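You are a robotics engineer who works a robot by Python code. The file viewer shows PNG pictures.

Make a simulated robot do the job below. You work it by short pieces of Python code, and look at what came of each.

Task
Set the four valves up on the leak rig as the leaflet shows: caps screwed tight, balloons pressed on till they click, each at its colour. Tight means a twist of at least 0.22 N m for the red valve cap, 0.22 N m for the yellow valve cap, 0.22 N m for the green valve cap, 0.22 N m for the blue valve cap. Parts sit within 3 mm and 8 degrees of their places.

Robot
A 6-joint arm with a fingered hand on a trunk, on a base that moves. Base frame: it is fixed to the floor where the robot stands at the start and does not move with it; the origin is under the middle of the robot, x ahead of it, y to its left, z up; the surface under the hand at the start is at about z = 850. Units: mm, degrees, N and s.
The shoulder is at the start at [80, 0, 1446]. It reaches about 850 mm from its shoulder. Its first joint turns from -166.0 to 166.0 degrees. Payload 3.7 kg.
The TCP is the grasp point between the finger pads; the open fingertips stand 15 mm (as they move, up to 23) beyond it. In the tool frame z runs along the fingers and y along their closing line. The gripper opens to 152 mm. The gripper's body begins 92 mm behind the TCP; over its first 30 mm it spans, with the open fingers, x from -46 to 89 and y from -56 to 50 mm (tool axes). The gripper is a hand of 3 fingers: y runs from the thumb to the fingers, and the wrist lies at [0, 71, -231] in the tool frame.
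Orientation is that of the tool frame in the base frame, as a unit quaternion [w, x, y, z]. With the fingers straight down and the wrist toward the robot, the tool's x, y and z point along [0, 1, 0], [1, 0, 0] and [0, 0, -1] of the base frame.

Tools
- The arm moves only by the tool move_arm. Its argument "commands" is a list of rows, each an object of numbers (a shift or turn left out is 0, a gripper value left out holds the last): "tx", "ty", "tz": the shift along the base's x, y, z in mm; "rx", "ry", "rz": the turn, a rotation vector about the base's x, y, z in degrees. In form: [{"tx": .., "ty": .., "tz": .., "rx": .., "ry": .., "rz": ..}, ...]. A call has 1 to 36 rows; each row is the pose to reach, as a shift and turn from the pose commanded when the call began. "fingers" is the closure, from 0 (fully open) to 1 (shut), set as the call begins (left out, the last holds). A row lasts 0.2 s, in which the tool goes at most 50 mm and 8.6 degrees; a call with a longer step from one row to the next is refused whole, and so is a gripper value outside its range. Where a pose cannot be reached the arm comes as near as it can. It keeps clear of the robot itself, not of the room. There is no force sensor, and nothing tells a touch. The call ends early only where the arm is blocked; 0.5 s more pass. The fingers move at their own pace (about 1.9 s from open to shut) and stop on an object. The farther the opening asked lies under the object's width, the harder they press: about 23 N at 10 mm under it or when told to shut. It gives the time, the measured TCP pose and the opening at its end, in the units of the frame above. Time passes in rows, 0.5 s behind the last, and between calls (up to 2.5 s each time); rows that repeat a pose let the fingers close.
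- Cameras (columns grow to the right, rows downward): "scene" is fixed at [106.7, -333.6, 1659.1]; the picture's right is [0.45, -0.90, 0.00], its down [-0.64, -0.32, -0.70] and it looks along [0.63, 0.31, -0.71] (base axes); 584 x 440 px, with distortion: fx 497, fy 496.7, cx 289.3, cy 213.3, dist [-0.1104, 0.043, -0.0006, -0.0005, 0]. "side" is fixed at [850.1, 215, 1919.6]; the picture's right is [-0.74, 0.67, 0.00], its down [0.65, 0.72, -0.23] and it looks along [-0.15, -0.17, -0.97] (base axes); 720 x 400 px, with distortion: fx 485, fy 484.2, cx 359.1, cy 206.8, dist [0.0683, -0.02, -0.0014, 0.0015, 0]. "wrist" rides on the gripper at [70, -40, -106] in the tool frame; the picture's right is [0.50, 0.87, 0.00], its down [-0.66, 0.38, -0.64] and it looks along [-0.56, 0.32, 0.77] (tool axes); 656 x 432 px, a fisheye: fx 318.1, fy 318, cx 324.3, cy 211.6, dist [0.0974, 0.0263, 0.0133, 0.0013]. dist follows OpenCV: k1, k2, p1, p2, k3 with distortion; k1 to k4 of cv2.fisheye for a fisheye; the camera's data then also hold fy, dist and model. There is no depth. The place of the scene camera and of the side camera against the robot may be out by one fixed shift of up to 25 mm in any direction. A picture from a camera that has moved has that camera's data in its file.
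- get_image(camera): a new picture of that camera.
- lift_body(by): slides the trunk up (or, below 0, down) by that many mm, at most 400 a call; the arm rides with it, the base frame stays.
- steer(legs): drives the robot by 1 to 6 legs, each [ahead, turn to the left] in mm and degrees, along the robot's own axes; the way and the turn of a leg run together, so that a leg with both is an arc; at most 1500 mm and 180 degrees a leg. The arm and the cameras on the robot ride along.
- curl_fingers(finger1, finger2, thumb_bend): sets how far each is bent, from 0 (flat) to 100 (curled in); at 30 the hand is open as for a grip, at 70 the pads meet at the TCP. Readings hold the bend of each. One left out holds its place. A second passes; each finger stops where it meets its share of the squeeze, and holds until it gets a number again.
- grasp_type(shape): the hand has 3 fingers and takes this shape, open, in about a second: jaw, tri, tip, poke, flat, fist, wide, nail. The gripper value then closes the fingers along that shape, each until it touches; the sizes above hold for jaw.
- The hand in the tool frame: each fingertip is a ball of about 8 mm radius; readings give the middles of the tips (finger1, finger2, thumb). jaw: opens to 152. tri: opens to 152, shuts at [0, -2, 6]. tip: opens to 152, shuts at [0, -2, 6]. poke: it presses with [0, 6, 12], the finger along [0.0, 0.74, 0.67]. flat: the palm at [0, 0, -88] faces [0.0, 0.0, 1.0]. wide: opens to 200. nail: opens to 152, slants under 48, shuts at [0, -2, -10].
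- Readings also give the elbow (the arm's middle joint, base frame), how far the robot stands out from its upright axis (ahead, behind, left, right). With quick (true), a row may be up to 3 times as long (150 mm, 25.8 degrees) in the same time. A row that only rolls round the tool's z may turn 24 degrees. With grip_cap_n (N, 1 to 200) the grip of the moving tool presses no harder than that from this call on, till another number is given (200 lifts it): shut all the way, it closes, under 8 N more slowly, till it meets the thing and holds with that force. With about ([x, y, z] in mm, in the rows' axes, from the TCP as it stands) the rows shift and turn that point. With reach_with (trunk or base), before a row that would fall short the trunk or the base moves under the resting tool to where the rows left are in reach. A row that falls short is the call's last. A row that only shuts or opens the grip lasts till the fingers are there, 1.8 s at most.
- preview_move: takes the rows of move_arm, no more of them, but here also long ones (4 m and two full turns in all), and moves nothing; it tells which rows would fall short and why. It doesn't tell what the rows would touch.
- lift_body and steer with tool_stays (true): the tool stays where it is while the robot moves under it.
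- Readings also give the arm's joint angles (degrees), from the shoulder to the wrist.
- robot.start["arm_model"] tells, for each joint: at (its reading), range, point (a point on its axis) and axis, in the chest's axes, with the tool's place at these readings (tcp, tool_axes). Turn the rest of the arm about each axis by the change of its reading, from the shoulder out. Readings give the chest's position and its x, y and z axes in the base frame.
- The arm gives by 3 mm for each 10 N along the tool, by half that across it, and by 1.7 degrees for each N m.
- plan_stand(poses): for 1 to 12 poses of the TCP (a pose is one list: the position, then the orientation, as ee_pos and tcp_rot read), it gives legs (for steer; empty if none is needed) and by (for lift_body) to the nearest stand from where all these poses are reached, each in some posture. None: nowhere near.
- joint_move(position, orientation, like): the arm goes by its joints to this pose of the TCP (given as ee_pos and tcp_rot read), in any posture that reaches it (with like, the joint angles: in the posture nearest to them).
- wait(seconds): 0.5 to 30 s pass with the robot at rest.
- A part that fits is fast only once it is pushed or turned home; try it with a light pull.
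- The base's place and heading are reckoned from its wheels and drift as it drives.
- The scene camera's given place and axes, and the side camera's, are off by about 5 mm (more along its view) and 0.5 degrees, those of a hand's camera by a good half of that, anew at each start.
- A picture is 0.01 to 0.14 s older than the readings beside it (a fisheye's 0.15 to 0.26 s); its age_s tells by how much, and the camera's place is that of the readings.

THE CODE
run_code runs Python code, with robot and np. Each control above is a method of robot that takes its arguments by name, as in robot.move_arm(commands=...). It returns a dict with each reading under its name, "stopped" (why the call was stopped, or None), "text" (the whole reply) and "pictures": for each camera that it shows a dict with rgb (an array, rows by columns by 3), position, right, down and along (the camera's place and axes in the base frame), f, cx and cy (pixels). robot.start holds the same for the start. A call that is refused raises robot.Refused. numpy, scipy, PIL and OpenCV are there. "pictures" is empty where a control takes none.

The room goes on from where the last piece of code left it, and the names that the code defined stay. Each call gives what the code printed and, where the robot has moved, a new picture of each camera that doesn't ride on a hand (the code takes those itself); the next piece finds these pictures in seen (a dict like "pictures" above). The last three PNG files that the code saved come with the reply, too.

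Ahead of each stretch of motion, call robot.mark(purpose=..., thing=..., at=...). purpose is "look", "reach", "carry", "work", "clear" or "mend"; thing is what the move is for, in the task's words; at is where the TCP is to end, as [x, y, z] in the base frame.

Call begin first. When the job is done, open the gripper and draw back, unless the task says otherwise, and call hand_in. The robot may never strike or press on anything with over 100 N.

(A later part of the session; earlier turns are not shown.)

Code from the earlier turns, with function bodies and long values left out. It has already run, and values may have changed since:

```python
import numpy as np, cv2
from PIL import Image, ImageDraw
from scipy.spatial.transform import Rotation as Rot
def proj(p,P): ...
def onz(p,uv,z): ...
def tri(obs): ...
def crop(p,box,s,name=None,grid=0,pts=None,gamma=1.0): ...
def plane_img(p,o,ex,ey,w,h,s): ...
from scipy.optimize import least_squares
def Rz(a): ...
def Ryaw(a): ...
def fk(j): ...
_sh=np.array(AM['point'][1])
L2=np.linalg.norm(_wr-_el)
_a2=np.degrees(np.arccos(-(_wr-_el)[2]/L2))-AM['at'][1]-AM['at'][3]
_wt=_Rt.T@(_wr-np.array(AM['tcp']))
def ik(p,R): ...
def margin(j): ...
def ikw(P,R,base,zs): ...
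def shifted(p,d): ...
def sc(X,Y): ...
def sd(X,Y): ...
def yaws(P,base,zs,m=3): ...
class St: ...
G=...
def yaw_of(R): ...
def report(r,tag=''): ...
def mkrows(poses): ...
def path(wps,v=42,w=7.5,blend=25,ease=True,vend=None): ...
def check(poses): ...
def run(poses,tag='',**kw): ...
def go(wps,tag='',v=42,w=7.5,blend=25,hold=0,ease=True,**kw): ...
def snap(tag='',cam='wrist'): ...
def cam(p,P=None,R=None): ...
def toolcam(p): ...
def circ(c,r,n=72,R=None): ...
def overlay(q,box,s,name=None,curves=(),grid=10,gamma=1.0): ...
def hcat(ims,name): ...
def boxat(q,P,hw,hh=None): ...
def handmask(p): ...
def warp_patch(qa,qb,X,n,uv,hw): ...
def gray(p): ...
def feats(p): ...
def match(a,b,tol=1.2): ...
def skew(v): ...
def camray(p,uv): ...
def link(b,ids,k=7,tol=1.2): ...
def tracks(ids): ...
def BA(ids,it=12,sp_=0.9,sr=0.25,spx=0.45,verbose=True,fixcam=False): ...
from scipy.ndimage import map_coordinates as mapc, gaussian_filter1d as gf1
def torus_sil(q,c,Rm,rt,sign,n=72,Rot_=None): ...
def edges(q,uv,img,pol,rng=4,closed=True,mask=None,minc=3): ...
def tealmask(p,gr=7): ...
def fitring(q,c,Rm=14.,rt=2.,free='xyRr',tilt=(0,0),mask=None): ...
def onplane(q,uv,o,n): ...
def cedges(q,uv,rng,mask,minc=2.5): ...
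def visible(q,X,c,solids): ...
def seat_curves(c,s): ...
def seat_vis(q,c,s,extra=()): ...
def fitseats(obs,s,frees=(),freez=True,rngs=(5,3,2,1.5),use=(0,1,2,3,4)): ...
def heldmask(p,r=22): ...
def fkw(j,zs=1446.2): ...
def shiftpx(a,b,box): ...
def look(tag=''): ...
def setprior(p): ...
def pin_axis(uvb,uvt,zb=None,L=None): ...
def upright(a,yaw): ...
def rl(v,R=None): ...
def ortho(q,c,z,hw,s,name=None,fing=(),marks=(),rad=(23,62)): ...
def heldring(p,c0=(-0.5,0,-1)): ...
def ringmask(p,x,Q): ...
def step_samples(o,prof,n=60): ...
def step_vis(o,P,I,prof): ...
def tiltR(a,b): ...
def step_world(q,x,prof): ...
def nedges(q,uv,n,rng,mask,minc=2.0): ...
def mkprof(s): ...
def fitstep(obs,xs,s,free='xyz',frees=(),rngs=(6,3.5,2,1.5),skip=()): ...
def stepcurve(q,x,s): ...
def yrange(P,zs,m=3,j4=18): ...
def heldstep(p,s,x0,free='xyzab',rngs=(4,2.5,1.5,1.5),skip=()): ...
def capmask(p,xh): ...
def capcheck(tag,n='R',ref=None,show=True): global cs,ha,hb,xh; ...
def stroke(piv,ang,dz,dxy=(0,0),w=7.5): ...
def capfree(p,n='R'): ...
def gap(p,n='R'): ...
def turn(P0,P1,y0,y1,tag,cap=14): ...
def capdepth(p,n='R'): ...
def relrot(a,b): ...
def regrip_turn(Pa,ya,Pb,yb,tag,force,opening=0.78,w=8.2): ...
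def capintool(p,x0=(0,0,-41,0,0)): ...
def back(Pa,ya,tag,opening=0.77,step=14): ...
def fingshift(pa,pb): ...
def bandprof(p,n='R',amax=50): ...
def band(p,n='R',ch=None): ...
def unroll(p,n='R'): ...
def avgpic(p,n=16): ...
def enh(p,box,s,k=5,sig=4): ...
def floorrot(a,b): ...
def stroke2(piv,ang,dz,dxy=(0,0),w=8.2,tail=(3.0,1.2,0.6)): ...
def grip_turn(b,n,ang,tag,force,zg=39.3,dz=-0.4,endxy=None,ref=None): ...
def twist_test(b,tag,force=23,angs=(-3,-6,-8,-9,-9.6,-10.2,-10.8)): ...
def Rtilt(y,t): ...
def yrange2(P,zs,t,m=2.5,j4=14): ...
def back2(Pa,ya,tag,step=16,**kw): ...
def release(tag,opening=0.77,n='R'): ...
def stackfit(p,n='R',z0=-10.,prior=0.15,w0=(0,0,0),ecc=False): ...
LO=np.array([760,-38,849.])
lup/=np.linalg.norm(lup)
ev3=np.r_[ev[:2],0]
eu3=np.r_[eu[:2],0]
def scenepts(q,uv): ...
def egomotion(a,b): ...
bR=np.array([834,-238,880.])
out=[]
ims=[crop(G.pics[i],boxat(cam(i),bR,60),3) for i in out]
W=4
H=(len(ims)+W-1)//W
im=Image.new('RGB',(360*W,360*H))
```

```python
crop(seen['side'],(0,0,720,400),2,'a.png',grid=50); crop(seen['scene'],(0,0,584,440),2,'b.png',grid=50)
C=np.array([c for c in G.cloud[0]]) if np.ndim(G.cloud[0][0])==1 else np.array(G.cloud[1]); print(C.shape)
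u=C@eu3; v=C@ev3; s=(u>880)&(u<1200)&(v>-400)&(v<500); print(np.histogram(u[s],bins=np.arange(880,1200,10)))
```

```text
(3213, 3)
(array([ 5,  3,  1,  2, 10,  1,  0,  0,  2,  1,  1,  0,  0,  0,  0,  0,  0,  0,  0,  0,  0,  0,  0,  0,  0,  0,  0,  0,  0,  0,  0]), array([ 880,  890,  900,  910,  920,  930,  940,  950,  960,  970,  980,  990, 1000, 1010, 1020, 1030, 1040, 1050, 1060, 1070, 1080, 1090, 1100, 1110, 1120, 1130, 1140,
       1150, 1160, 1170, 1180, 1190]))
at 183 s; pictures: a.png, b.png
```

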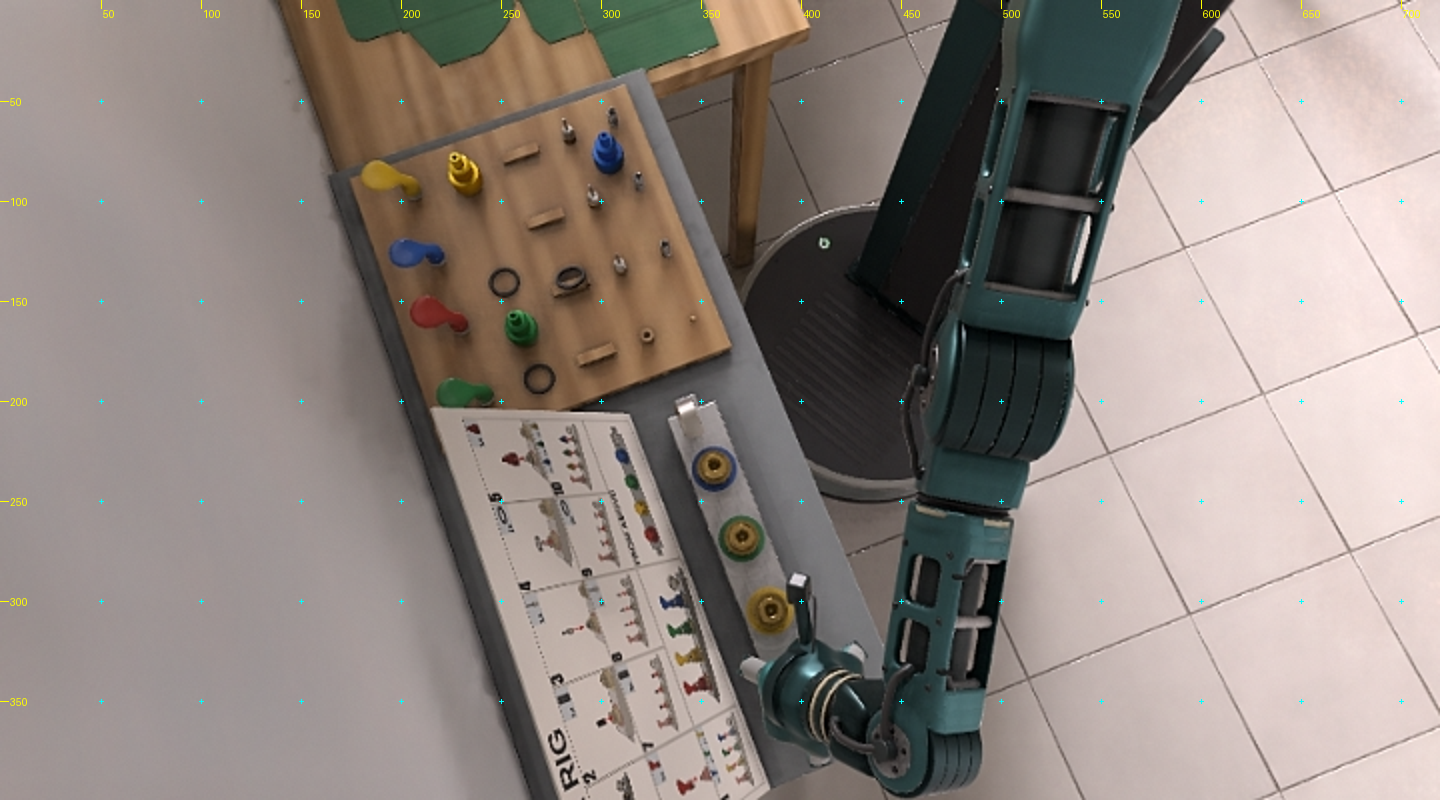

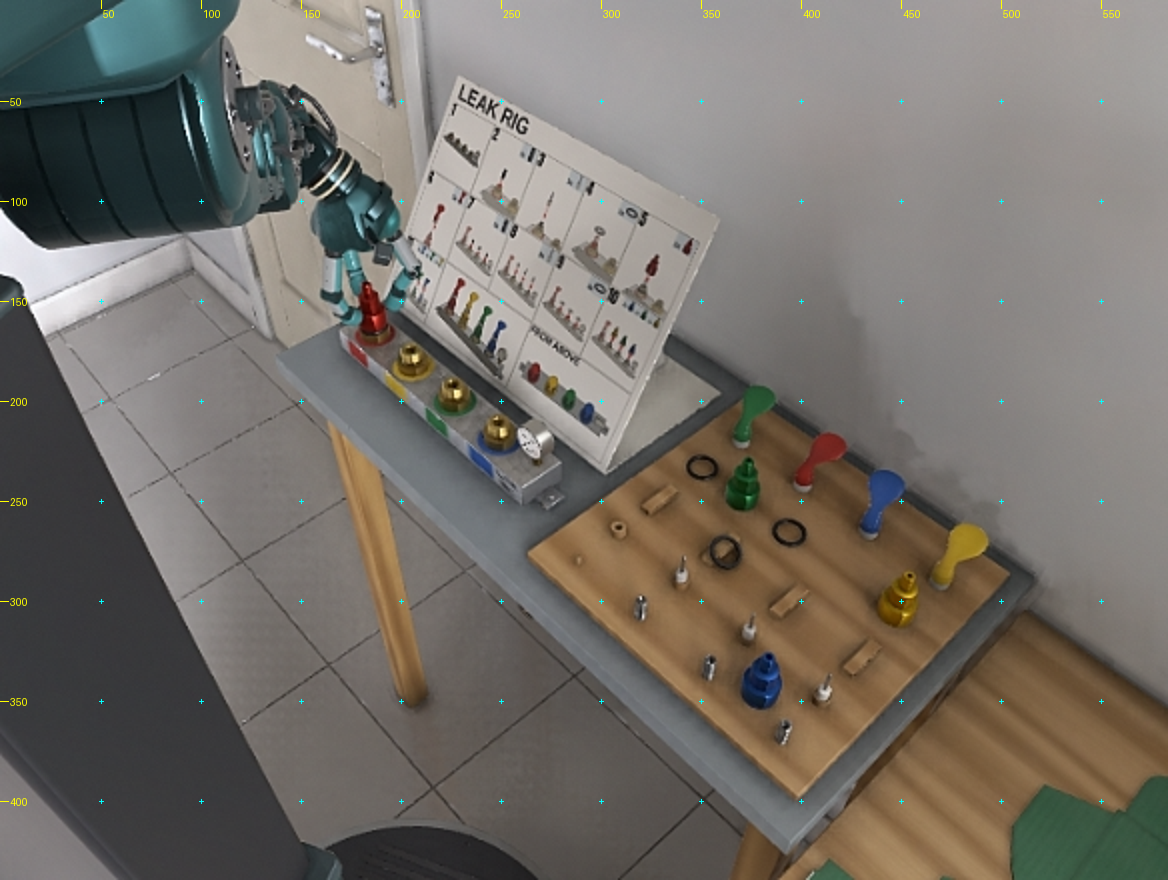

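```python
def avgfix(c,n=8):
    ps=[robot.get_image(camera=c)['pictures'][c] for i in range(n)]; p=dict(ps[0]); p['rgb']=np.mean([x['rgb'] for x in ps],0).round().astype(np.uint8); return p
SC=avgfix('scene'); SD=avgfix('side')
KP={'Y':(785.7,224.3,903),'G':(756.5,148.3,903),'B':(727.3,72.3,903),'capG':(784.7,-185.6,918.4),'capB':(575.5,-282,918.4),'rA':(806.5,-132,860),'rB':(762.7,-246.7,860),'P2':(653.2,-170,904.5),'S2':(601.5,-148.7,883.3),'S3':(570.5,-231.7,883.3)}
X=np.array(list(KP.values()))
for k,a,b in zip(KP,proj(SC,X),proj(SD,X)): print(k,np.round(a,1),np.round(b,1))
crop(SC,(190,160,430,380),6,'a.png',grid=10,pts=proj(SC,X)); crop(SD,(235,50,405,325),5,'b.png',grid=10,pts=proj(SD,X))
```

```text
Y [203.7 180.2] [385.5 302.6]
G [225.1 198.1] [371.1 265.5]
B [248.4 217.5] [357.2 229.7]
capG [373.3 234.7] [257.9 158.8]
capB [384.7 334.5] [302.5  69.5]
rA [350. 238.] [270.8 190.1]
rB [394.3 270.9] [253.6 142.2]
P2 [340.8 283.3] [309.4 128.3]
S2 [318.8 306.1] [333.6 124.2]
S3 [354.2 336.3] [320.   90.8]
at 183 s; pictures: a.png, b.png
```

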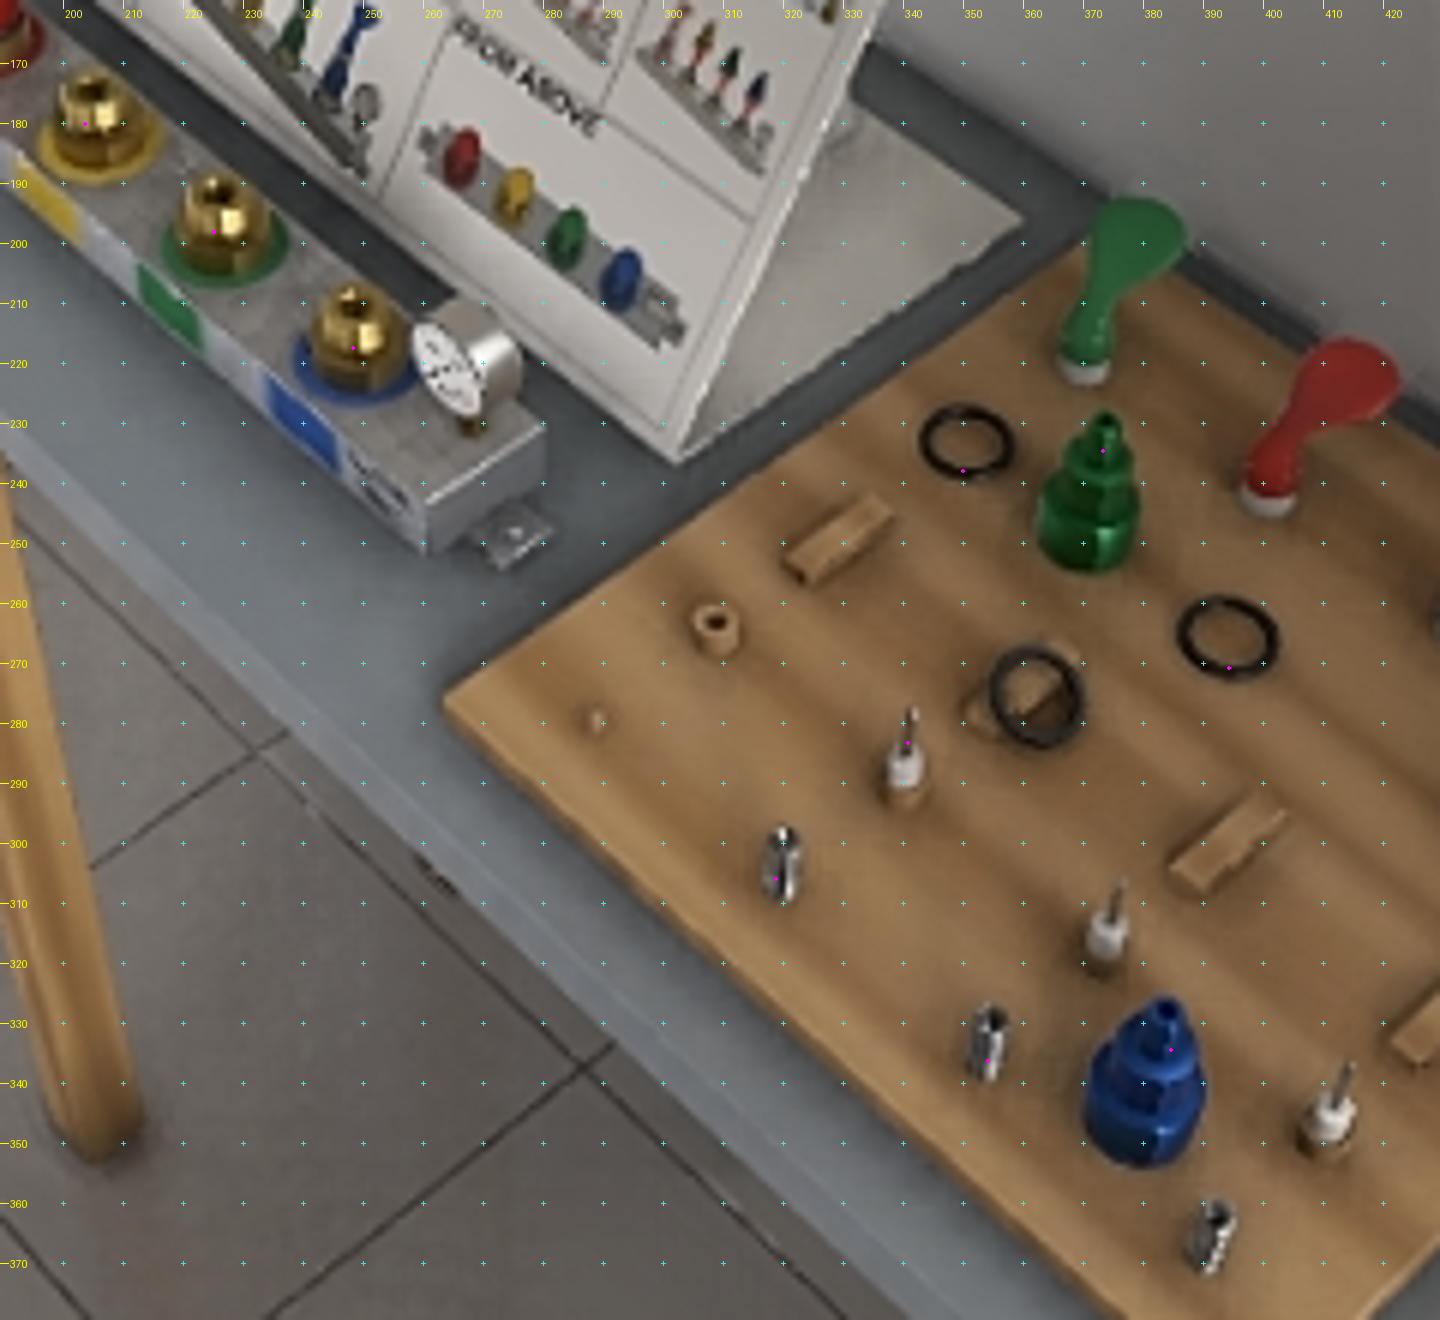

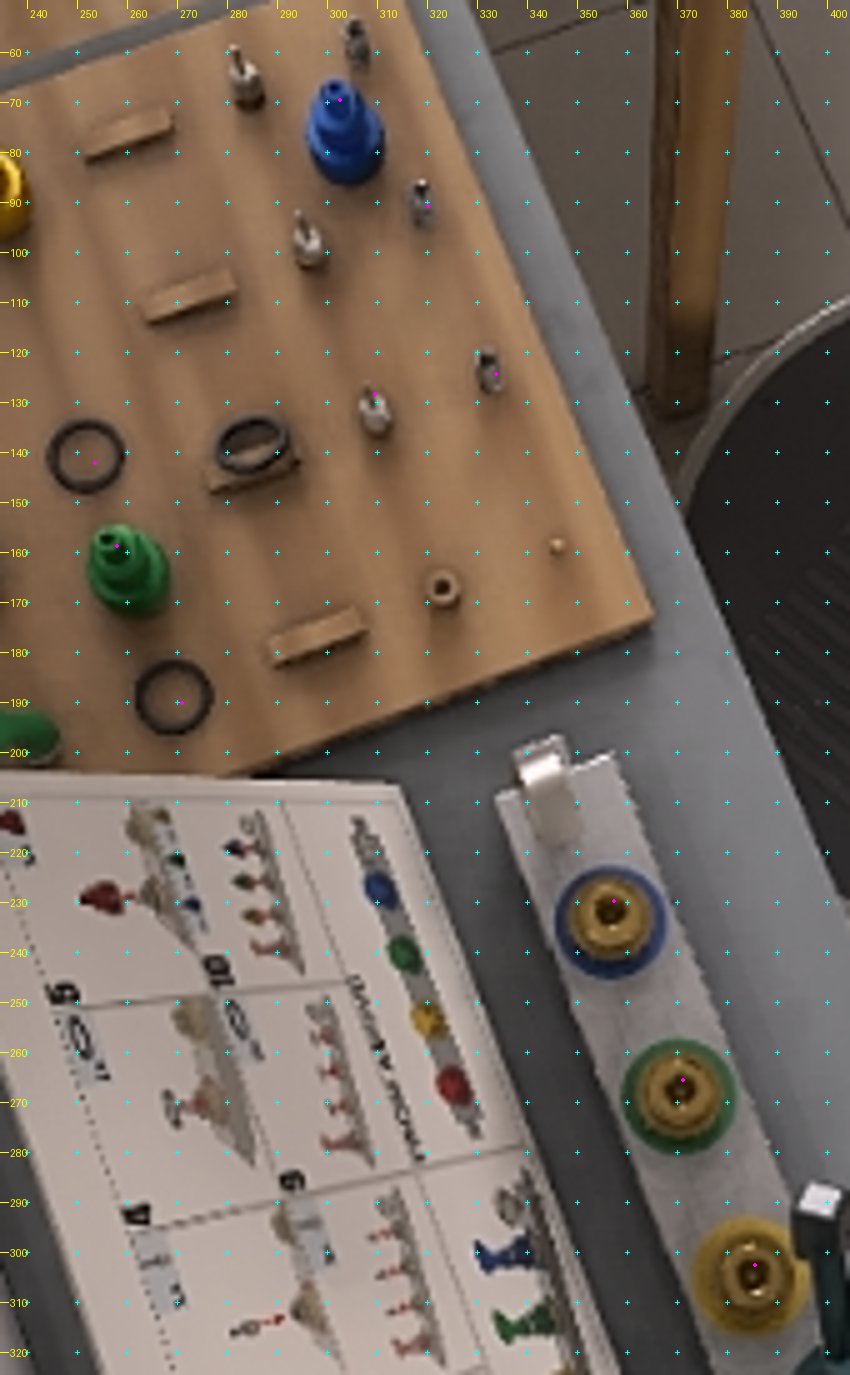

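```python
def refit(p,X,uv,sp=20,sr=.6):
    def mk(x):
        q=dict(p); Q=Rot.from_rotvec(np.radians(x[3:])).as_matrix(); q['position']=np.array(p['position'])+x[:3]
        for k in ('right','down','along'): q[k]=Q@np.array(p[k])
        return q
    o=least_squares(lambda x:np.r_[(proj(mk(x),X)-uv).ravel()/.5,x[:3]/sp,x[3:]/sr],np.zeros(6),loss='soft_l1'); print(np.round(o.x,2),np.round(o.fun[:-6]*.5,1)); return mk(o.x)
f6=lambda a:np.array(a)/6+[189.5,159.5]; f5=lambda a:np.array(a)/5+[234.5,49.5]
X=np.array([KP[k] for k in ('Y','capG','capB','rA','rB','P2','S2','S3')])+np.array([[0,0,0]]+[[0,0,0]]*7)
SCc=refit(SC,X,f6([(95,92),(1106,424),(1167,1010),(966,441),(1228,638),(913,710),(782,835),(990,1017)]))
SDc=refit(SD,X,f5([(753,1274),(107,540),(333,91),(174,697),(86,457),(367,388),(487,359),(419,189)]))
uvz=lambda P:np.round([P@eu3,P@ev3,P[2]],1)
print('table far edge side',[uvz(onz(SDc,np.array(u)/2,849)) for u in ((330,177),(425,460),(530,790))])
print('table far edge scene',[uvz(onz(SCc,np.array(u)/2,849)) for u in ((1037,575),(670,337))])
print('low table corner', tri([(SCc,(1022/2,611/2)),(SDc,(337/2,172/2))]))
print('door/wall floor line',[uvz(onz(SCc,np.array(u)/2,0)) for u in ((192,268),(262,335),(273,345))])
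for n,us,ud in (('bG',(370.2,220.3),(241.6,198.2)),('bR',(401,242.2),(229.5,162.5)),('bB',(434,266),(217.8,128.3)),('bY',(469.6,291),(206.5,96))):
    print(n,onz(SCc,us,860),onz(SDc,ud,860))
for n,us,ud in (('hG',(379.2,199.3),(226,195.5)),('hR',(414.2,223.2),(213.3,155.2)),('hB',(442.6,242.3),(202.3,126)),('hY',(483.6,270),(188.8,87))):
    print(n,tri([(SCc,us),(SDc,ud)]))
print('head R with wrist',tri([(SCc,(414.2,223.2)),(SDc,(213.3,155.2)),(cam(39),(209.5,329.5))]))
```

```text
[-14.35   1.2    3.34  -0.55   0.01   0.14] [ 0.5  0.  -0.2 -0.4  0.6 -0.1 -0.   0.1 -0.1 -0.1 -0.2 -0.6 -0.3  0.9 -0.1  0.4]
[ -8.72  -2.08 -13.42   0.08  -0.34  -0.  ] [ 0.  -0.8 -0.2  0.1 -0.2 -0.8 -0.3  0.5 -0.2 -0.2  0.1 -0.4  0.7  1.2  0.5  1.2]
table far edge side [array([ 948.4, -158.9,  849. ]), array([947.4, 202.6, 849. ]), array([948.1, 568.4, 849. ])]
table far edge scene [array([ 954.9, -168.6,  849. ]), array([943.3, 344.6, 849. ])]
low table corner (array([ 816.9 , -502.26,  812.05]), [6.4, 6.4])
door/wall floor line [array([ 935.2, 2108.8,    0. ]), array([ 935.6, 1711.6,    0. ]), array([ 936.7, 1656.9,    0. ])]
bG [ 862.89 -157.2   860.  ] [ 864.48 -156.75  860.  ]
bR [ 831.5  -239.66  860.  ] [ 832.42 -239.4   860.  ]
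bB [ 799.51 -322.03  860.  ] [ 800.87 -320.97  860.  ]
bY [ 769.23 -404.3   860.  ] [ 770.61 -400.35  860.  ]
hG (array([ 883.68, -164.54,  911.08]), [0.64, 0.64])
hR (array([ 848.53, -253.94,  910.37]), [0.46, 0.46])
hB (array([ 824.48, -322.24,  909.33]), [0.05, 0.05])
hY (array([ 789.73, -413.78,  909.76]), [0.14, 0.14])
head R with wrist (array([ 848.43, -253.81,  911.11]), [0.57, 0.62, 0.46])
at 183 s; pictures: none, as the robot has not moved
```

```python
for p in G.pics[:46]: print(p['id'],p['tag'],p['rd']['opening'],p['rd']['fingertips'][0],end=' | ')
print()
d1=np.array([np.cos(np.radians(30)),np.sin(np.radians(30)),0]); n1=np.array([.5,-.866,0]); dt=np.array([0,-1.,0]); nt=np.array([1.,0,0])
def side(i,uv,which,w=10):
    d,n=(d1,n1) if which=='f' else (dt,nt); X=onplane(toolcam(i),np.array(uv)/2-.25,n*w,n); return np.round([X@d,X[2]],1)
for i,pts in ((39,(((1065,210),(1115,355),(1030,760)),((237,210),(186,348),(275,770)))),(74,(((792,303),(931,378)),((527,332),(348,370))))):
    print(i,G.pics[i]['rd']['fingertips'],[side(i,u,'f') for u in pts[0]],[side(i,u,'t') for u in pts[1]])
crop(G.pics[86],(0,0,656,432),2,'a.png',gamma=.8,grid=50)
```

```text
0 start 151.8 [73.1, 41.9, 5.9] | 1 preDrive 151.8 [73.1, 41.9, 5.9] | 2 postDrive 151.8 [73.1, 41.9, 5.9] | 3 hoverS1 63.9 [31.2, 18.2, 7.5] | 4 hoverS1b 63.9 [31.2, 18.2, 7.5] | 5 atS1 27.3 [19.6, 10.9, 6.0] | 6 atS1b 20.8 [14.5, 7.8, 5.3] | 7 gripS1 12.6 [10.3, 5.9, 5.0] | 8 overG 11.9 [10.3, 5.9, 5.0] | 9 hoverR 12.4 [10.3, 5.9, 5.0] | 10 hoverR rest 12.4 [10.3, 5.9, 5.0] | 11 hoverR wait 12.4 [10.3, 5.9, 5.0] | 12 aboveR 12.4 [10.3, 5.9, 5.0] | 13 inR 13.2 [10.3, 5.9, 5.0] | 14 aboveR2 12.8 [10.3, 5.9, 5.0] | 15 inR2 12.8 [10.3, 5.9, 5.0] | 16 upR 30.9 [20.4, 11.9, 6.8] | 17 atP1 30.9 [20.4, 11.9, 6.8] | 18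 gripP1 8.2 [8.1, 4.7, 5.7] | 19 liftP1 9.2 [8.0, 4.8, 4.6] | 20 pinHoverR 9.3 [8.0, 4.8, 4.6] | 21 pinAboveR 9.2 [8.0, 4.8, 4.6] | 22 pinInR 10.6 [8.0, 4.8, 4.6] | 23 pinUpR 9.2 [8.0, 4.8, 4.6] | 24 pinOverR 9.4 [8.0, 4.8, 4.6] | 25 pinIn2 9.4 [8.0, 4.8, 4.6] | 26 pinIn3 9.0 [8.0, 4.8, 4.6] | 27 upR pin 32.1 [20.9, 12.6, 6.1] | 28 nail open 151.7 [73.5, 42.0, 6.0] | 29 nail 0.7 46.8 [27.3, 15.4, -9.8] | 30 nail 0.7 b 46.5 [27.3, 15.4, -9.8] | 31 ringC low 46.5 [27.4, 14.6, -9.9] | 32 ringC touch 45.1 [27.4, 14.6, -10.6] | 33 ringC grip 31.4 [20.2, 11.5, -11.3] | 34 ringC lift 30.2 [20.3, 11.4, -9.7] | 35 ring hoverR 30.5 [18.9, 11.2, -11.3] | 36 ring aboveR 30.5 [18.9, 11.2, -11.3] | 37 ring onR 30.1 [18.9, 11.2, -11.3] | 38 upR ring 41.7 [25.4, 15.5, -9.9] | 39 overCapR 150.3 [73.1, 42.2, 6.5] | 40 atCapR 42.0 [24.6, 14.2, 6.3] | 41 liftCapR 20.7 [14.9, 9.4, 5.5] | 42 cap hoverR 20.7 [14.9, 9.4, 5.5] | 43 cap aboveR 20.7 [14.9, 9.4, 5.5] | 44 cap low 20.7 [14.9, 9.4, 5.5] | 45 cap on 20.5 [14.9, 9.4, 5.5] | 
39 [[73.1, 42.2, 6.5], [-73.4, 42.9, 5.6], [-0.6, -84.8, 6.1]] [array([ 82.8, -16.4]), array([ 71.2, -49.4]), array([ 43.1, -89.3])] [array([ 81.6, -14.9]), array([ 70.8, -47.4]), array([ 41.5, -89.7])]
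74 [[15.0, 9.0, 6.3], [-16.2, 8.6, 7.1], [-0.8, -16.7, 5.6]] [array([35.7, -7.9]), array([ 50. , -40.1])] [array([ 29.4, -12.7]), array([ 51.8, -39.4])]
at 183 s; pictures: a.png
```

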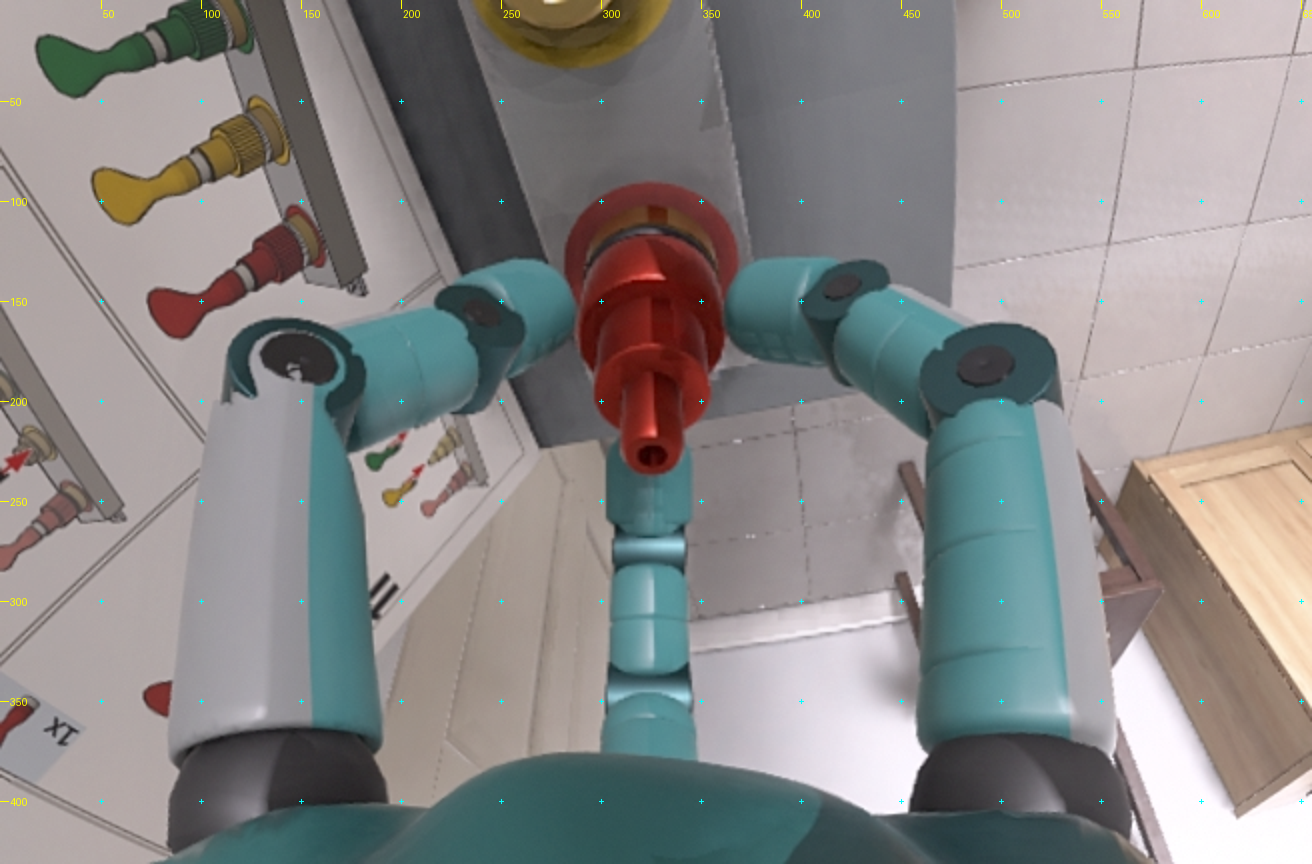

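```python
print([side(86,u,'f') for u in ((842,285),(985,366))],[side(86,u,'t') for u in ((482,314),(297,357))])
def redmask(p,thr=.35):
    a=p['rgb'].astype(float); return (a[...,0]-np.maximum(a[...,1],a[...,2]))/(a[...,0]+8)>thr
g=np.mgrid[-15:50:1.,-50:20:1.,8:70:1.].reshape(3,-1).T+[832,-239.5,857.5]
keep=np.ones(len(g),bool)
for q,unk,thr in ((SCc,None,.42),(SDc,None,.42),(cam(39),None,.40),(cam(41),None,.40),(cam(29),1,.42)):
    m=redmask(q,thr); uv=proj(q,g); ins=(uv[:,0]>=0)&(uv[:,0]<m.shape[1]-1)&(uv[:,1]>=0)&(uv[:,1]<m.shape[0]-1)
    val=mapc(cv2.dilate(m.astype(np.uint8),np.ones((2,2),np.uint8)).astype(float),[uv[:,1]+.5,uv[:,0]+.5],order=1)
    keep&=(val>.45)|~ins; print(keep.sum())
V=g[keep]-[832,-239.5,857.5]; V=V@Rz(-41)
for z in range(8,70,4):
    s=np.abs(V[:,2]-z)<1.1
    if s.any(): print(z,np.round([V[s,0].min(),V[s,0].max(),V[s,1].min(),V[s,1].max()],1))
im=Image.new('RGB',(1400,700)); d=ImageDraw.Draw(im)
for x,y,z in V: d.point([(150+x*8,650-z*8)],fill=(255,80,80)); d.point([(850+x*8,350-y*8)],fill=(255,80,80))
im.save('a.png')
bs=[8.3,8.5,8.5,20.]
for i in (29,30,39,40,41):
    X,t,e=fitstep([(cam(i),tealmask(G.pics[i]))],[[832,-239.5,857.5,0,0]],bs,free='xy',frees=(0,1),skip=(4,5),rngs=(4,2.5,1.5)); print(i,X,t,e)
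hcat([overlay(cam(i),boxat(cam(i),(832,-239.5,872),35),10,None,[stepcurve(cam(i),X[0],t)],gamma=.7) for i in (29,40)],'b.png')
```

```text
[array([44.9, -9.4]), array([ 56.9, -42.1])] [array([ 37.8, -13.4]), array([ 58.6, -41. ])]
97669
51381
42689
40753
39787
8 [-6.8 14.2 -5.4 10.7]
12 [-11.3  14.3  -8.6  11.9]
16 [-13.6  14.4 -11.3  11.9]
20 [-14.2  21.2 -11.2  11.8]
24 [-14.9  30.5  -9.9  11.1]
28 [-14.2  42.4  -9.   12.3]
32 [-14.8  45.   -7.6  13.6]
36 [-14.1  46.2  -7.1  14.9]
40 [-12.8  45.5  -7.2  16.2]
44 [-9.3 44.5 -9.  17.4]
48 [ -7.2  43.2 -12.8  18.7]
52 [ -5.1  41.9 -16.6  19.8]
56 [ -3.6  40.6 -17.6  19.7]
60 [ -3.6  37.7 -16.1  15.7]
64 [ -2.2  30.5 -14.6  11.2]
68 [ -2.8  23.6 -13.1   5.9]
29 [[ 832.31 -239.19  857.5     0.      0.  ]] [ 9.57  9.14  8.5  20.  ] (0.26, 113)
30 [[ 832.45 -239.23  857.5     0.      0.  ]] [ 9.58  9.09  8.5  20.  ] (0.24, 107)
39 [[ 836.96 -238.85  857.5     0.      0.  ]] [ 9.19  9.21  8.5  20.  ] (0.34, 103)
40 [[ 836.86 -237.97  857.5     0.      0.  ]] [ 9.19  9.24  8.5  20.  ] (0.19, 111)
41 [[ 834.44 -236.66  857.5     0.      0.  ]] [ 9.    9.51  8.5  20.  ] (0.23, 101)
at 183 s; pictures: a.png, b.png
```

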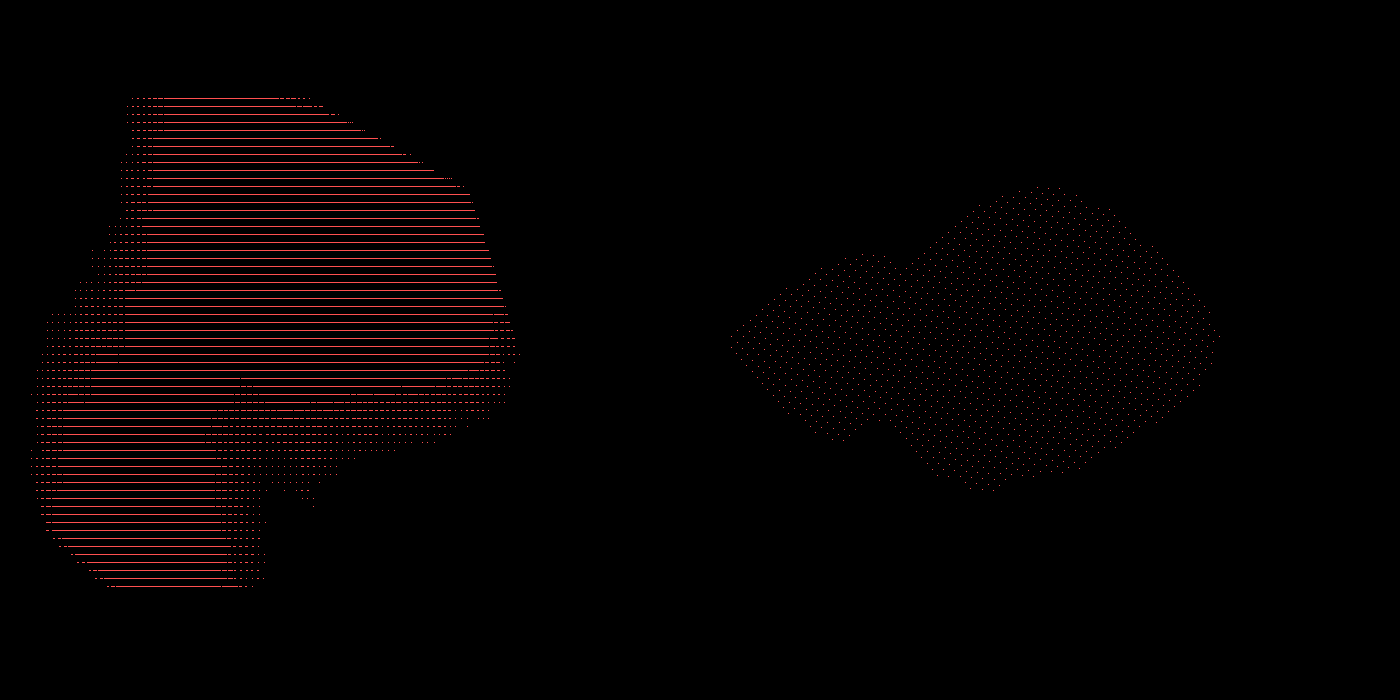

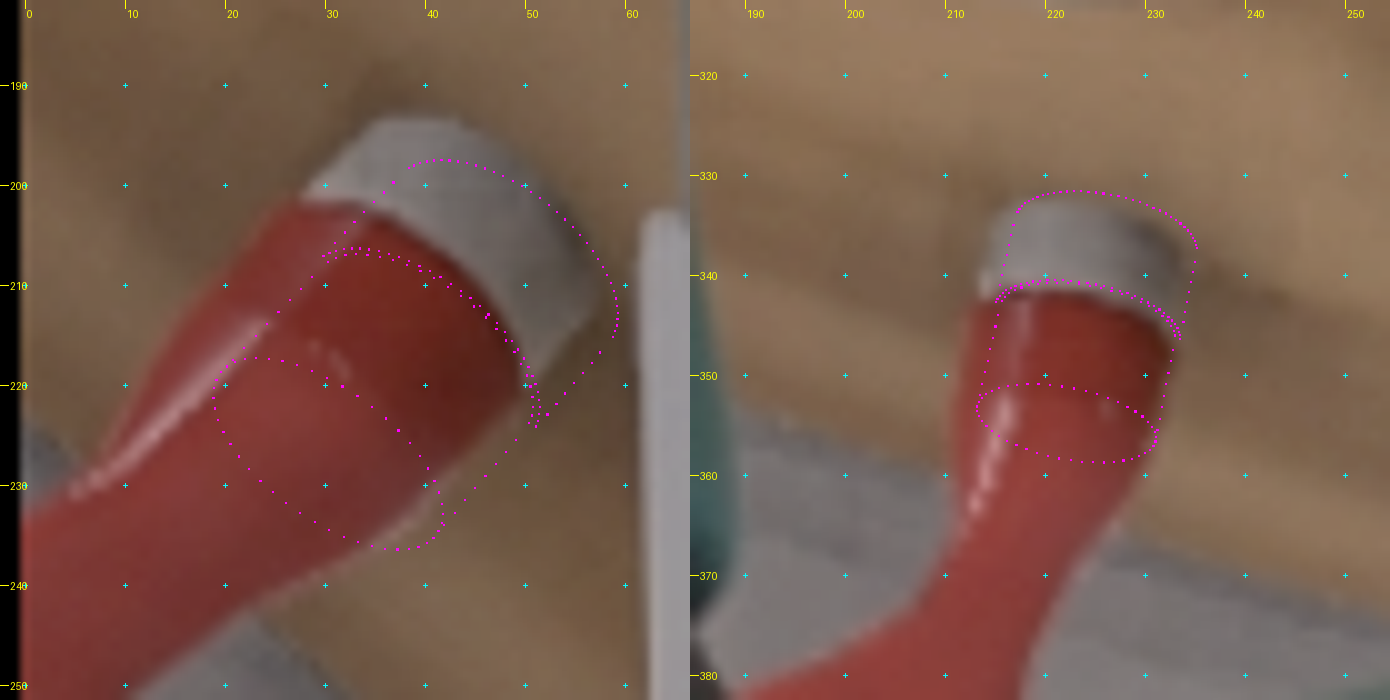

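```python
tgt=LO+ev3*95+lup*45
best=[]
for p in G.pics:
    q=cam(p); uv=proj(q,tgt)[0]; d=q['position']-tgt
    if 20<uv[0]<636 and 20<uv[1]<412: best.append((np.linalg.norm(d),p['id'],bool(handmask(p)[int(uv[1]),int(uv[0])])))
print([(round(a),b,c) for a,b,c in sorted(best)])
ids=[b for a,b,c in sorted(best) if not c][:2]
ims=[Image.fromarray(plane_img(q,LO+ev3*230+lup*110,-ev3,-lup,240,115,4)) for q in [cam(i) for i in ids]+[SDc]]
im=Image.new('RGB',(960,460*len(ims)))
for k,i in enumerate(ims): im.paste(i,(0,460*k))
im.save('a.png')
Image.fromarray(plane_img(cam(86),LO+ev3*420+lup*200,-ev3,-lup,260,205,5)).save('b.png')
```

```text
[(279, 17, False), (279, 18, True), (297, 19, False), (298, 32, True), (298, 33, True), (298, 31, True), (304, 6, True), (305, 7, True), (307, 34, False), (308, 5, True), (322, 3, False), (322, 4, False), (322, 29, True), (322, 30, True), (345, 28, True), (365, 1, False), (368, 2, False), (401, 40, True), (423, 39, True), (426, 41, True)]
at 183 s; pictures: a.png, b.png
```

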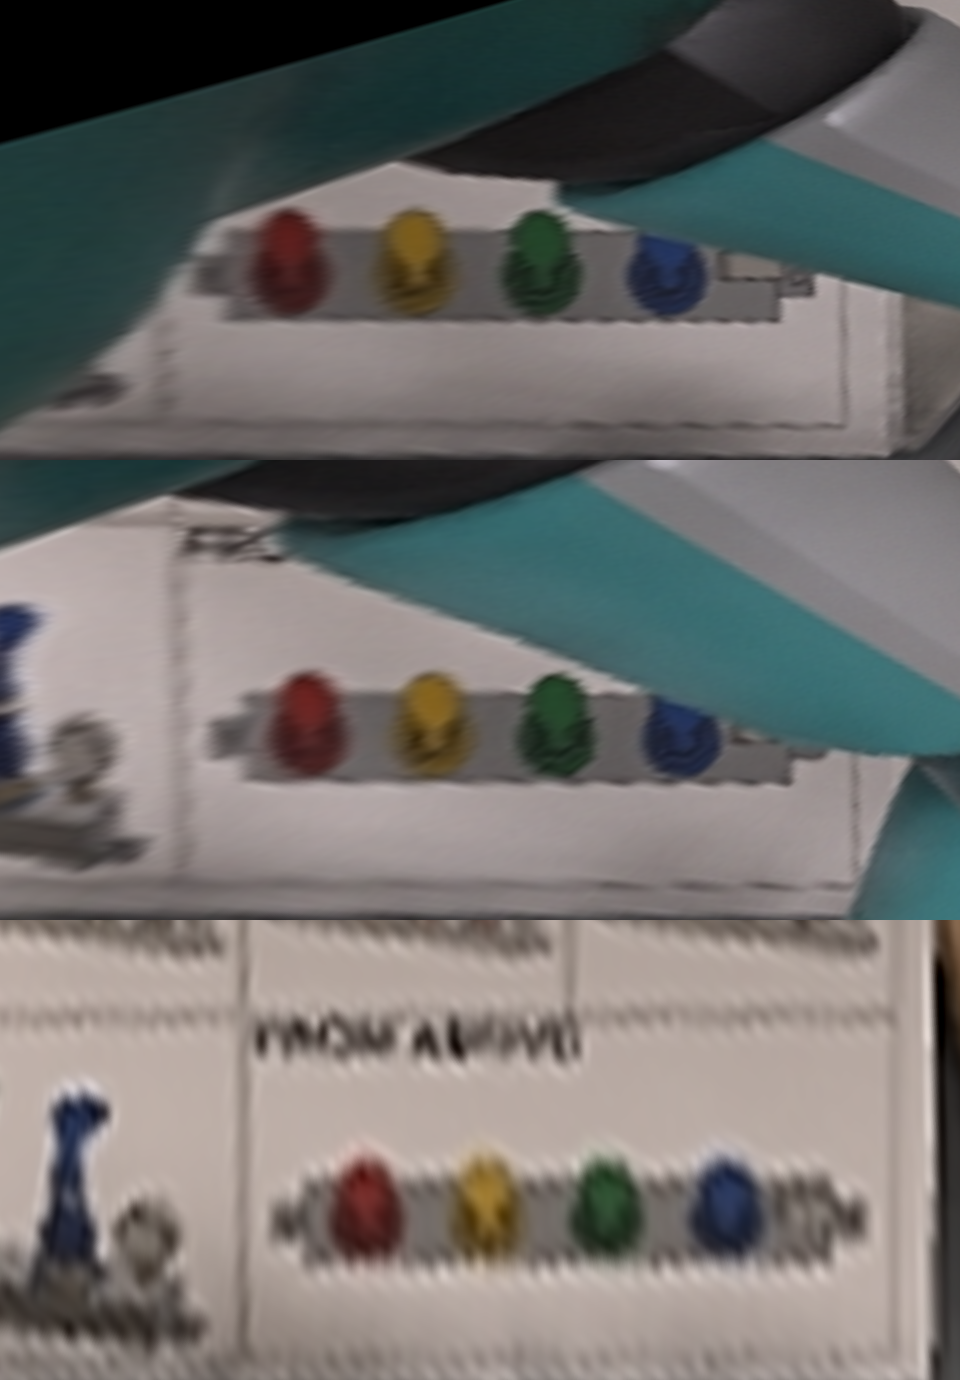

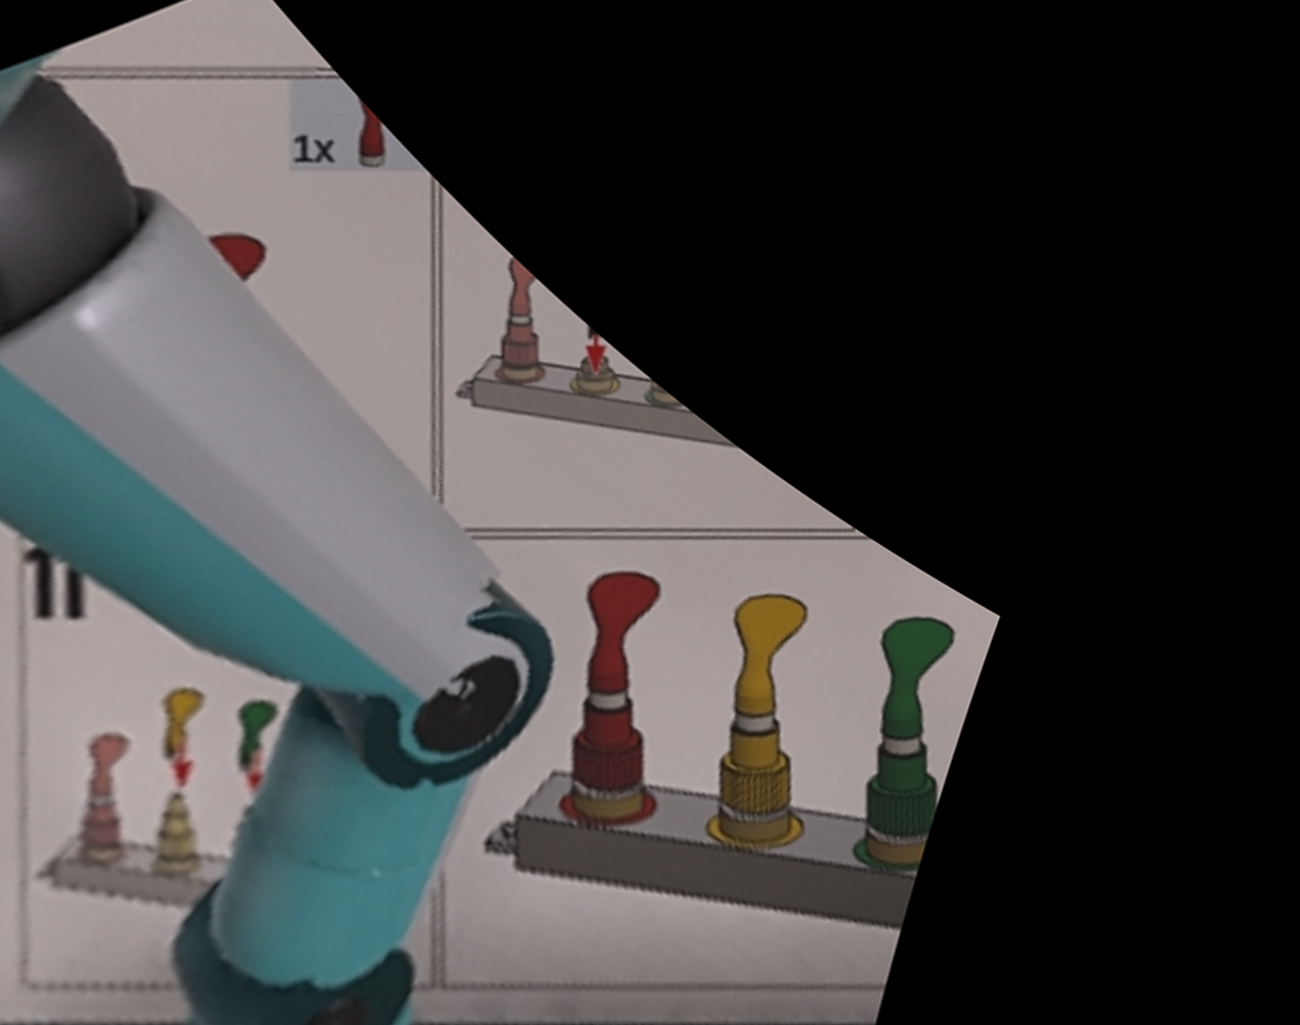

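```python
src='''
def fingerchain(rt,nail=False):
    if nail:
        T=np.array([rt,-9.8]); ph=np.radians(np.interp(rt,[8,32,84],[80,72,-5]))
    else:
        T=np.array([rt,6.]); ph=np.radians(np.clip(45-(rt-17)*.75,-5,52))
    D=T+22*np.array([np.sin(ph),-np.cos(ph)]); B=np.array([38,-97.]); v=D-B; d=min(np.linalg.norm(v),93.3)
    A=np.arccos((58.7**2+d*d-34.7**2)/(2*58.7*d))+np.arctan2(v[0],v[1]); K=B+58.7*np.array([np.sin(A),np.cos(A)])
    return B,K,D,T
def handcaps(rt,nail=False):
    B,K,D,T=fingerchain(rt,nail); out=[]
    for nm,a in (('f1',30),('f2',150),('th',-90)):
        e=np.array([np.cos(np.radians(a)),np.sin(np.radians(a))]); f=lambda p:np.r_[e*p[0],p[1]]
        out+=[(nm+'1',f(B),f(K),12.),(nm+'2',f(K),f(D),11.),(nm+'3',f(D),f(T+(D-T)*.06),10.)]
    out+=[('palm',np.array([0,0,-138.]),np.array([0,0,-140.]),52.),('wrist',np.array([0,0,-150.]),np.array([0,71,-231.]),50.),('cam',np.array([72,-41,-112.]),np.array([30,-17,-135.]),17.)]
    return out
def cyl(c,r,z0,z1,top=True):
    n=max(10,int(r*2.5)); P=[circ(np.r_[c[:2],z],r,n) for z in np.linspace(z0,z1,max(2,int((z1-z0)/3)+1))]
    if top: P+=[circ(np.r_[c[:2],z1],r*k,max(6,int(n*k))) for k in (.3,.65)]
    return np.concatenate(P)
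def balloon_pts(c,hd,sleeve=True):
    P=[cyl((0,0),9.4,0,20,False)] if sleeve else []
    P+=[circ((x,0,z),r,14) for x,z,r in ((0,24,9),(0.3,28,8),(1,32,6.5),(2,36,5.5),(4,40,5.5),(6,44,7))]
    for k in (1,.7,.35):
        E=circ((0,0,0),k,40)*[20,18,0]
        for dz in (-2,2): P.append((E+[0,0,dz])@Rot.from_euler('y',-22,degrees=True).as_matrix().T+[22,0,52.5])
    return np.concatenate(P)@Rz(hd).T+np.array(c,float)
def cap_pts(c): return np.concatenate([cyl(c,r,c[2]+z0,c[2]+z1) for r,z0,z1 in mkprof(G.cap)[:3]])
def seat_pts(c): return np.concatenate([cyl(c,18.4,c[2]-28,c[2]-15.8),cyl(c,12.4,c[2]-15.8,c[2])])
def pin_pts(c,ztip): return np.concatenate([cyl(c,1.8,ztip-24,ztip),cyl(c,5.8,ztip-45,ztip-23.5)])
def leaf_pts():
    a,b=np.meshgrid(np.arange(0,425,5.),np.arange(0,300,5.)); return LO+a.reshape(-1,1)*ev3+b.reshape(-1,1)*lup
def segd(P,a,b):
    v=b-a; t=np.clip((P-a)@v/(v@v),0,1); return np.linalg.norm(P-a-t[:,None]*v,axis=1).min()
def clear1(P,R,rt,nail=False,skip=(),held=None,arm=True):
    P=np.array(P,float); caps=[(n,P+R@a,P+R@b,r) for n,a,b,r in handcaps(rt,nail)]
    if held is not None: caps+=[('held',P+R@np.array(a,float),P+R@np.array(b,float),r) for a,b,r in held]
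    if arm:
        j=ikw(P,R,G.base,G.zs)
        if j is not None:
            w=P+R@_wt; c=np.array([G.base[0],G.base[1],G.zs]); s=c+Rz(G.base[2])@_sh; e=(w-s)*[1,1,0]; e/=np.linalg.norm(e); be=np.radians(j[1]+j[3]+_a2)
            caps.append(('fore',w,w-L2*(e*np.sin(be)-np.array([0,0,np.cos(be)])),55.))
    out={}
    for k,O in G.obs.items():
        if k in skip: continue
        if np.linalg.norm(O.mean(0)-P)>260 and k!='leaf': continue
        out[k]=min((segd(O,a,b)-r,n) for n,a,b,r in caps)
    out['wall']=min((948-max(a@eu3,b@eu3)-r,n) for n,a,b,r in caps)
    return out
def clearance(poses,rts,nail=False,skip=(),held=None,sub=3,thr=25,start=True):
    ps=([(G.P,G.R)] if start else [])+list(poses); rts=np.broadcast_to(rts,(len(poses),)).tolist(); rts=([rts[0]] if start else [])+rts; best={}
    for i in range(max(1,len(ps)-1)):
        (Pa,Ra),(Pb,Rb)=ps[i],ps[min(i+1,len(ps)-1)]; rv=Rot.from_matrix(Rb@Ra.T).as_rotvec()
        for s in np.linspace(0,1,sub+1)[(i>0):]:
            c=clear1(np.array(Pa)+(np.array(Pb)-Pa)*s,Rot.from_rotvec(rv*s).as_matrix()@Ra,rts[i]+(rts[min(i+1,len(ps)-1)]-rts[i])*s,nail,skip,held)
            for k,(d,n) in c.items():
                if k not in best or d<best[k][0]: best[k]=(round(float(d),1),n,i)
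    return {k:v for k,v in sorted(best.items(),key=lambda x:x[1][0]) if v[0]<thr}
def rt_of(f): return 8+76*(1-f)
'''
open('lib10.py','w').write(src); exec(compile(src,'lib10.py','exec'))
G.bal={'G':((863.7,-157,857.5),-20.5),'R':((832.3,-239.3,857.5),-41.),'B':((800.3,-321.5,857.5),-2.),'Y':((770,-402.3,857.5),-30.)}
G.obs={'leaf':leaf_pts(),'gauge':np.concatenate([circ((712,30,911),19,40,Rot.from_rotvec(np.pi/2*ev3).as_matrix())+eu3*t for t in np.arange(-11,12,3.)])}
for n,(c,h) in G.bal.items(): G.obs['bal'+n]=balloon_pts(c,h)
for n,c in (('G',(784.7,-185.6,857.5)),('B',(575.5,-282,857.5)),('Y',(715,-368,857.5)),('R',(814.9,300.3,890.5))): G.obs['cap'+n]=cap_pts(np.array(c))
for n in 'RYGB': G.obs['seat'+n]=seat_pts(G.seat[n])
for n,c in (('2',(653.2,-170)),('3',(622.2,-252.5)),('4',(591,-334.5))): G.obs['P'+n]=pin_pts(np.array(c),904.5)
for n,c in (('2',(601.5,-148.7)),('3',(570.5,-231.7)),('4',(540,-313))): G.obs['S'+n]=cyl(np.array(c),5.4,857.5,883.3)
print([np.round(x,1) for x in fingerchain(26)],[np.round(x,1) for x in fingerchain(17)],[np.round(x,1) for x in fingerchain(84)],[np.round(x,1) for x in fingerchain(31,True)])
print(rt_of(.77),rt_of(.73))
P=np.array([832.3,-239.3,877.5])
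for y in (94,100,106,112,118,124):
    print(y,np.round(ikw(P,Ryaw(y),G.base,G.zs)))
    for f in (.77,.68): print('   ',f,clearance([(P+[0,0,z],Ryaw(y)) for z in (70,50,35,20,0)],rt_of(f),start=False,thr=14))
```

```text
[array([ 38., -97.]), array([ 56.8, -41.4]), array([ 39.6, -11.3]), array([26.,  6.])] [array([ 38., -97.]), array([ 50. , -39.5]), array([32.6, -9.6]), array([17.,  6.])] [array([ 38., -97.]), array([ 71.9, -49.1]), array([ 82.1, -15.9]), array([84.,  6.])] [array([ 38., -97.]), array([ 68.6, -46.9]), array([ 52. , -16.5]), array([31. , -9.8])]
25.479999999999997 28.520000000000003
94 [ 31.  45.   0.  26. -42. -58. -98.]
    0.77 {'balR': (-8.4, 'th3', 1), 'balB': (0.8, 'th1', 3), 'capG': (10.1, 'f12', 3), 'balG': (13.9, 'f21', 3)}
    0.68 {'balR': (-4.6, 'th3', 1), 'balB': (-2.2, 'th1', 3), 'capG': (8.3, 'f12', 3), 'balG': (11.6, 'f21', 3)}
100 [  32.   41.    0.   33.  -40.  -57. -107.]
    0.77 {'balR': (-8.6, 'th3', 2), 'balB': (4.2, 'th1', 3), 'balG': (10.1, 'f21', 3)}
    0.68 {'balR': (-6.6, 'th3', 1), 'balB': (1.7, 'th1', 3), 'balG': (7.2, 'f21', 3), 'capG': (12.9, 'f12', 3)}
106 [  32.   39.    0.   38.  -37.  -55. -114.]
    0.77 {'balR': (-9.6, 'th3', 1), 'balG': (7.5, 'f21', 3), 'balB': (8.6, 'th1', 3)}
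    0.68 {'balR': (-8.2, 'th3', 1), 'balG': (4.3, 'f21', 3), 'balB': (6.8, 'th1', 3)}
112 [  33.   37.    0.   42.  -34.  -52. -122.]
    0.77 {'balR': (-9.7, 'th3', 1), 'balG': (6.3, 'f21', 3), 'balB': (13.5, 'th1', 3)}
    0.68 {'balR': (-9.5, 'th3', 1), 'balG': (3.2, 'f21', 3), 'balB': (12.3, 'th1', 3)}
118 [  33.   35.    0.   45.  -30.  -50. -130.]
    0.77 {'balR': (-9.5, 'th2', 2), 'balG': (6.7, 'f21', 3)}
    0.68 {'balR': (-9.4, 'th3', 1), 'balG': (4.0, 'f21', 3)}
124 [  34.   34.    0.   47.  -25.  -48. -139.]
    0.77 {'balR': (-10.5, 'th2', 2), 'balG': (8.4, 'f21', 3)}
    0.68 {'balR': (-9.2, 'th3', 1), 'balG': (6.2, 'f21', 3)}
at 183 s; pictures: none, as the robot has not moved
```

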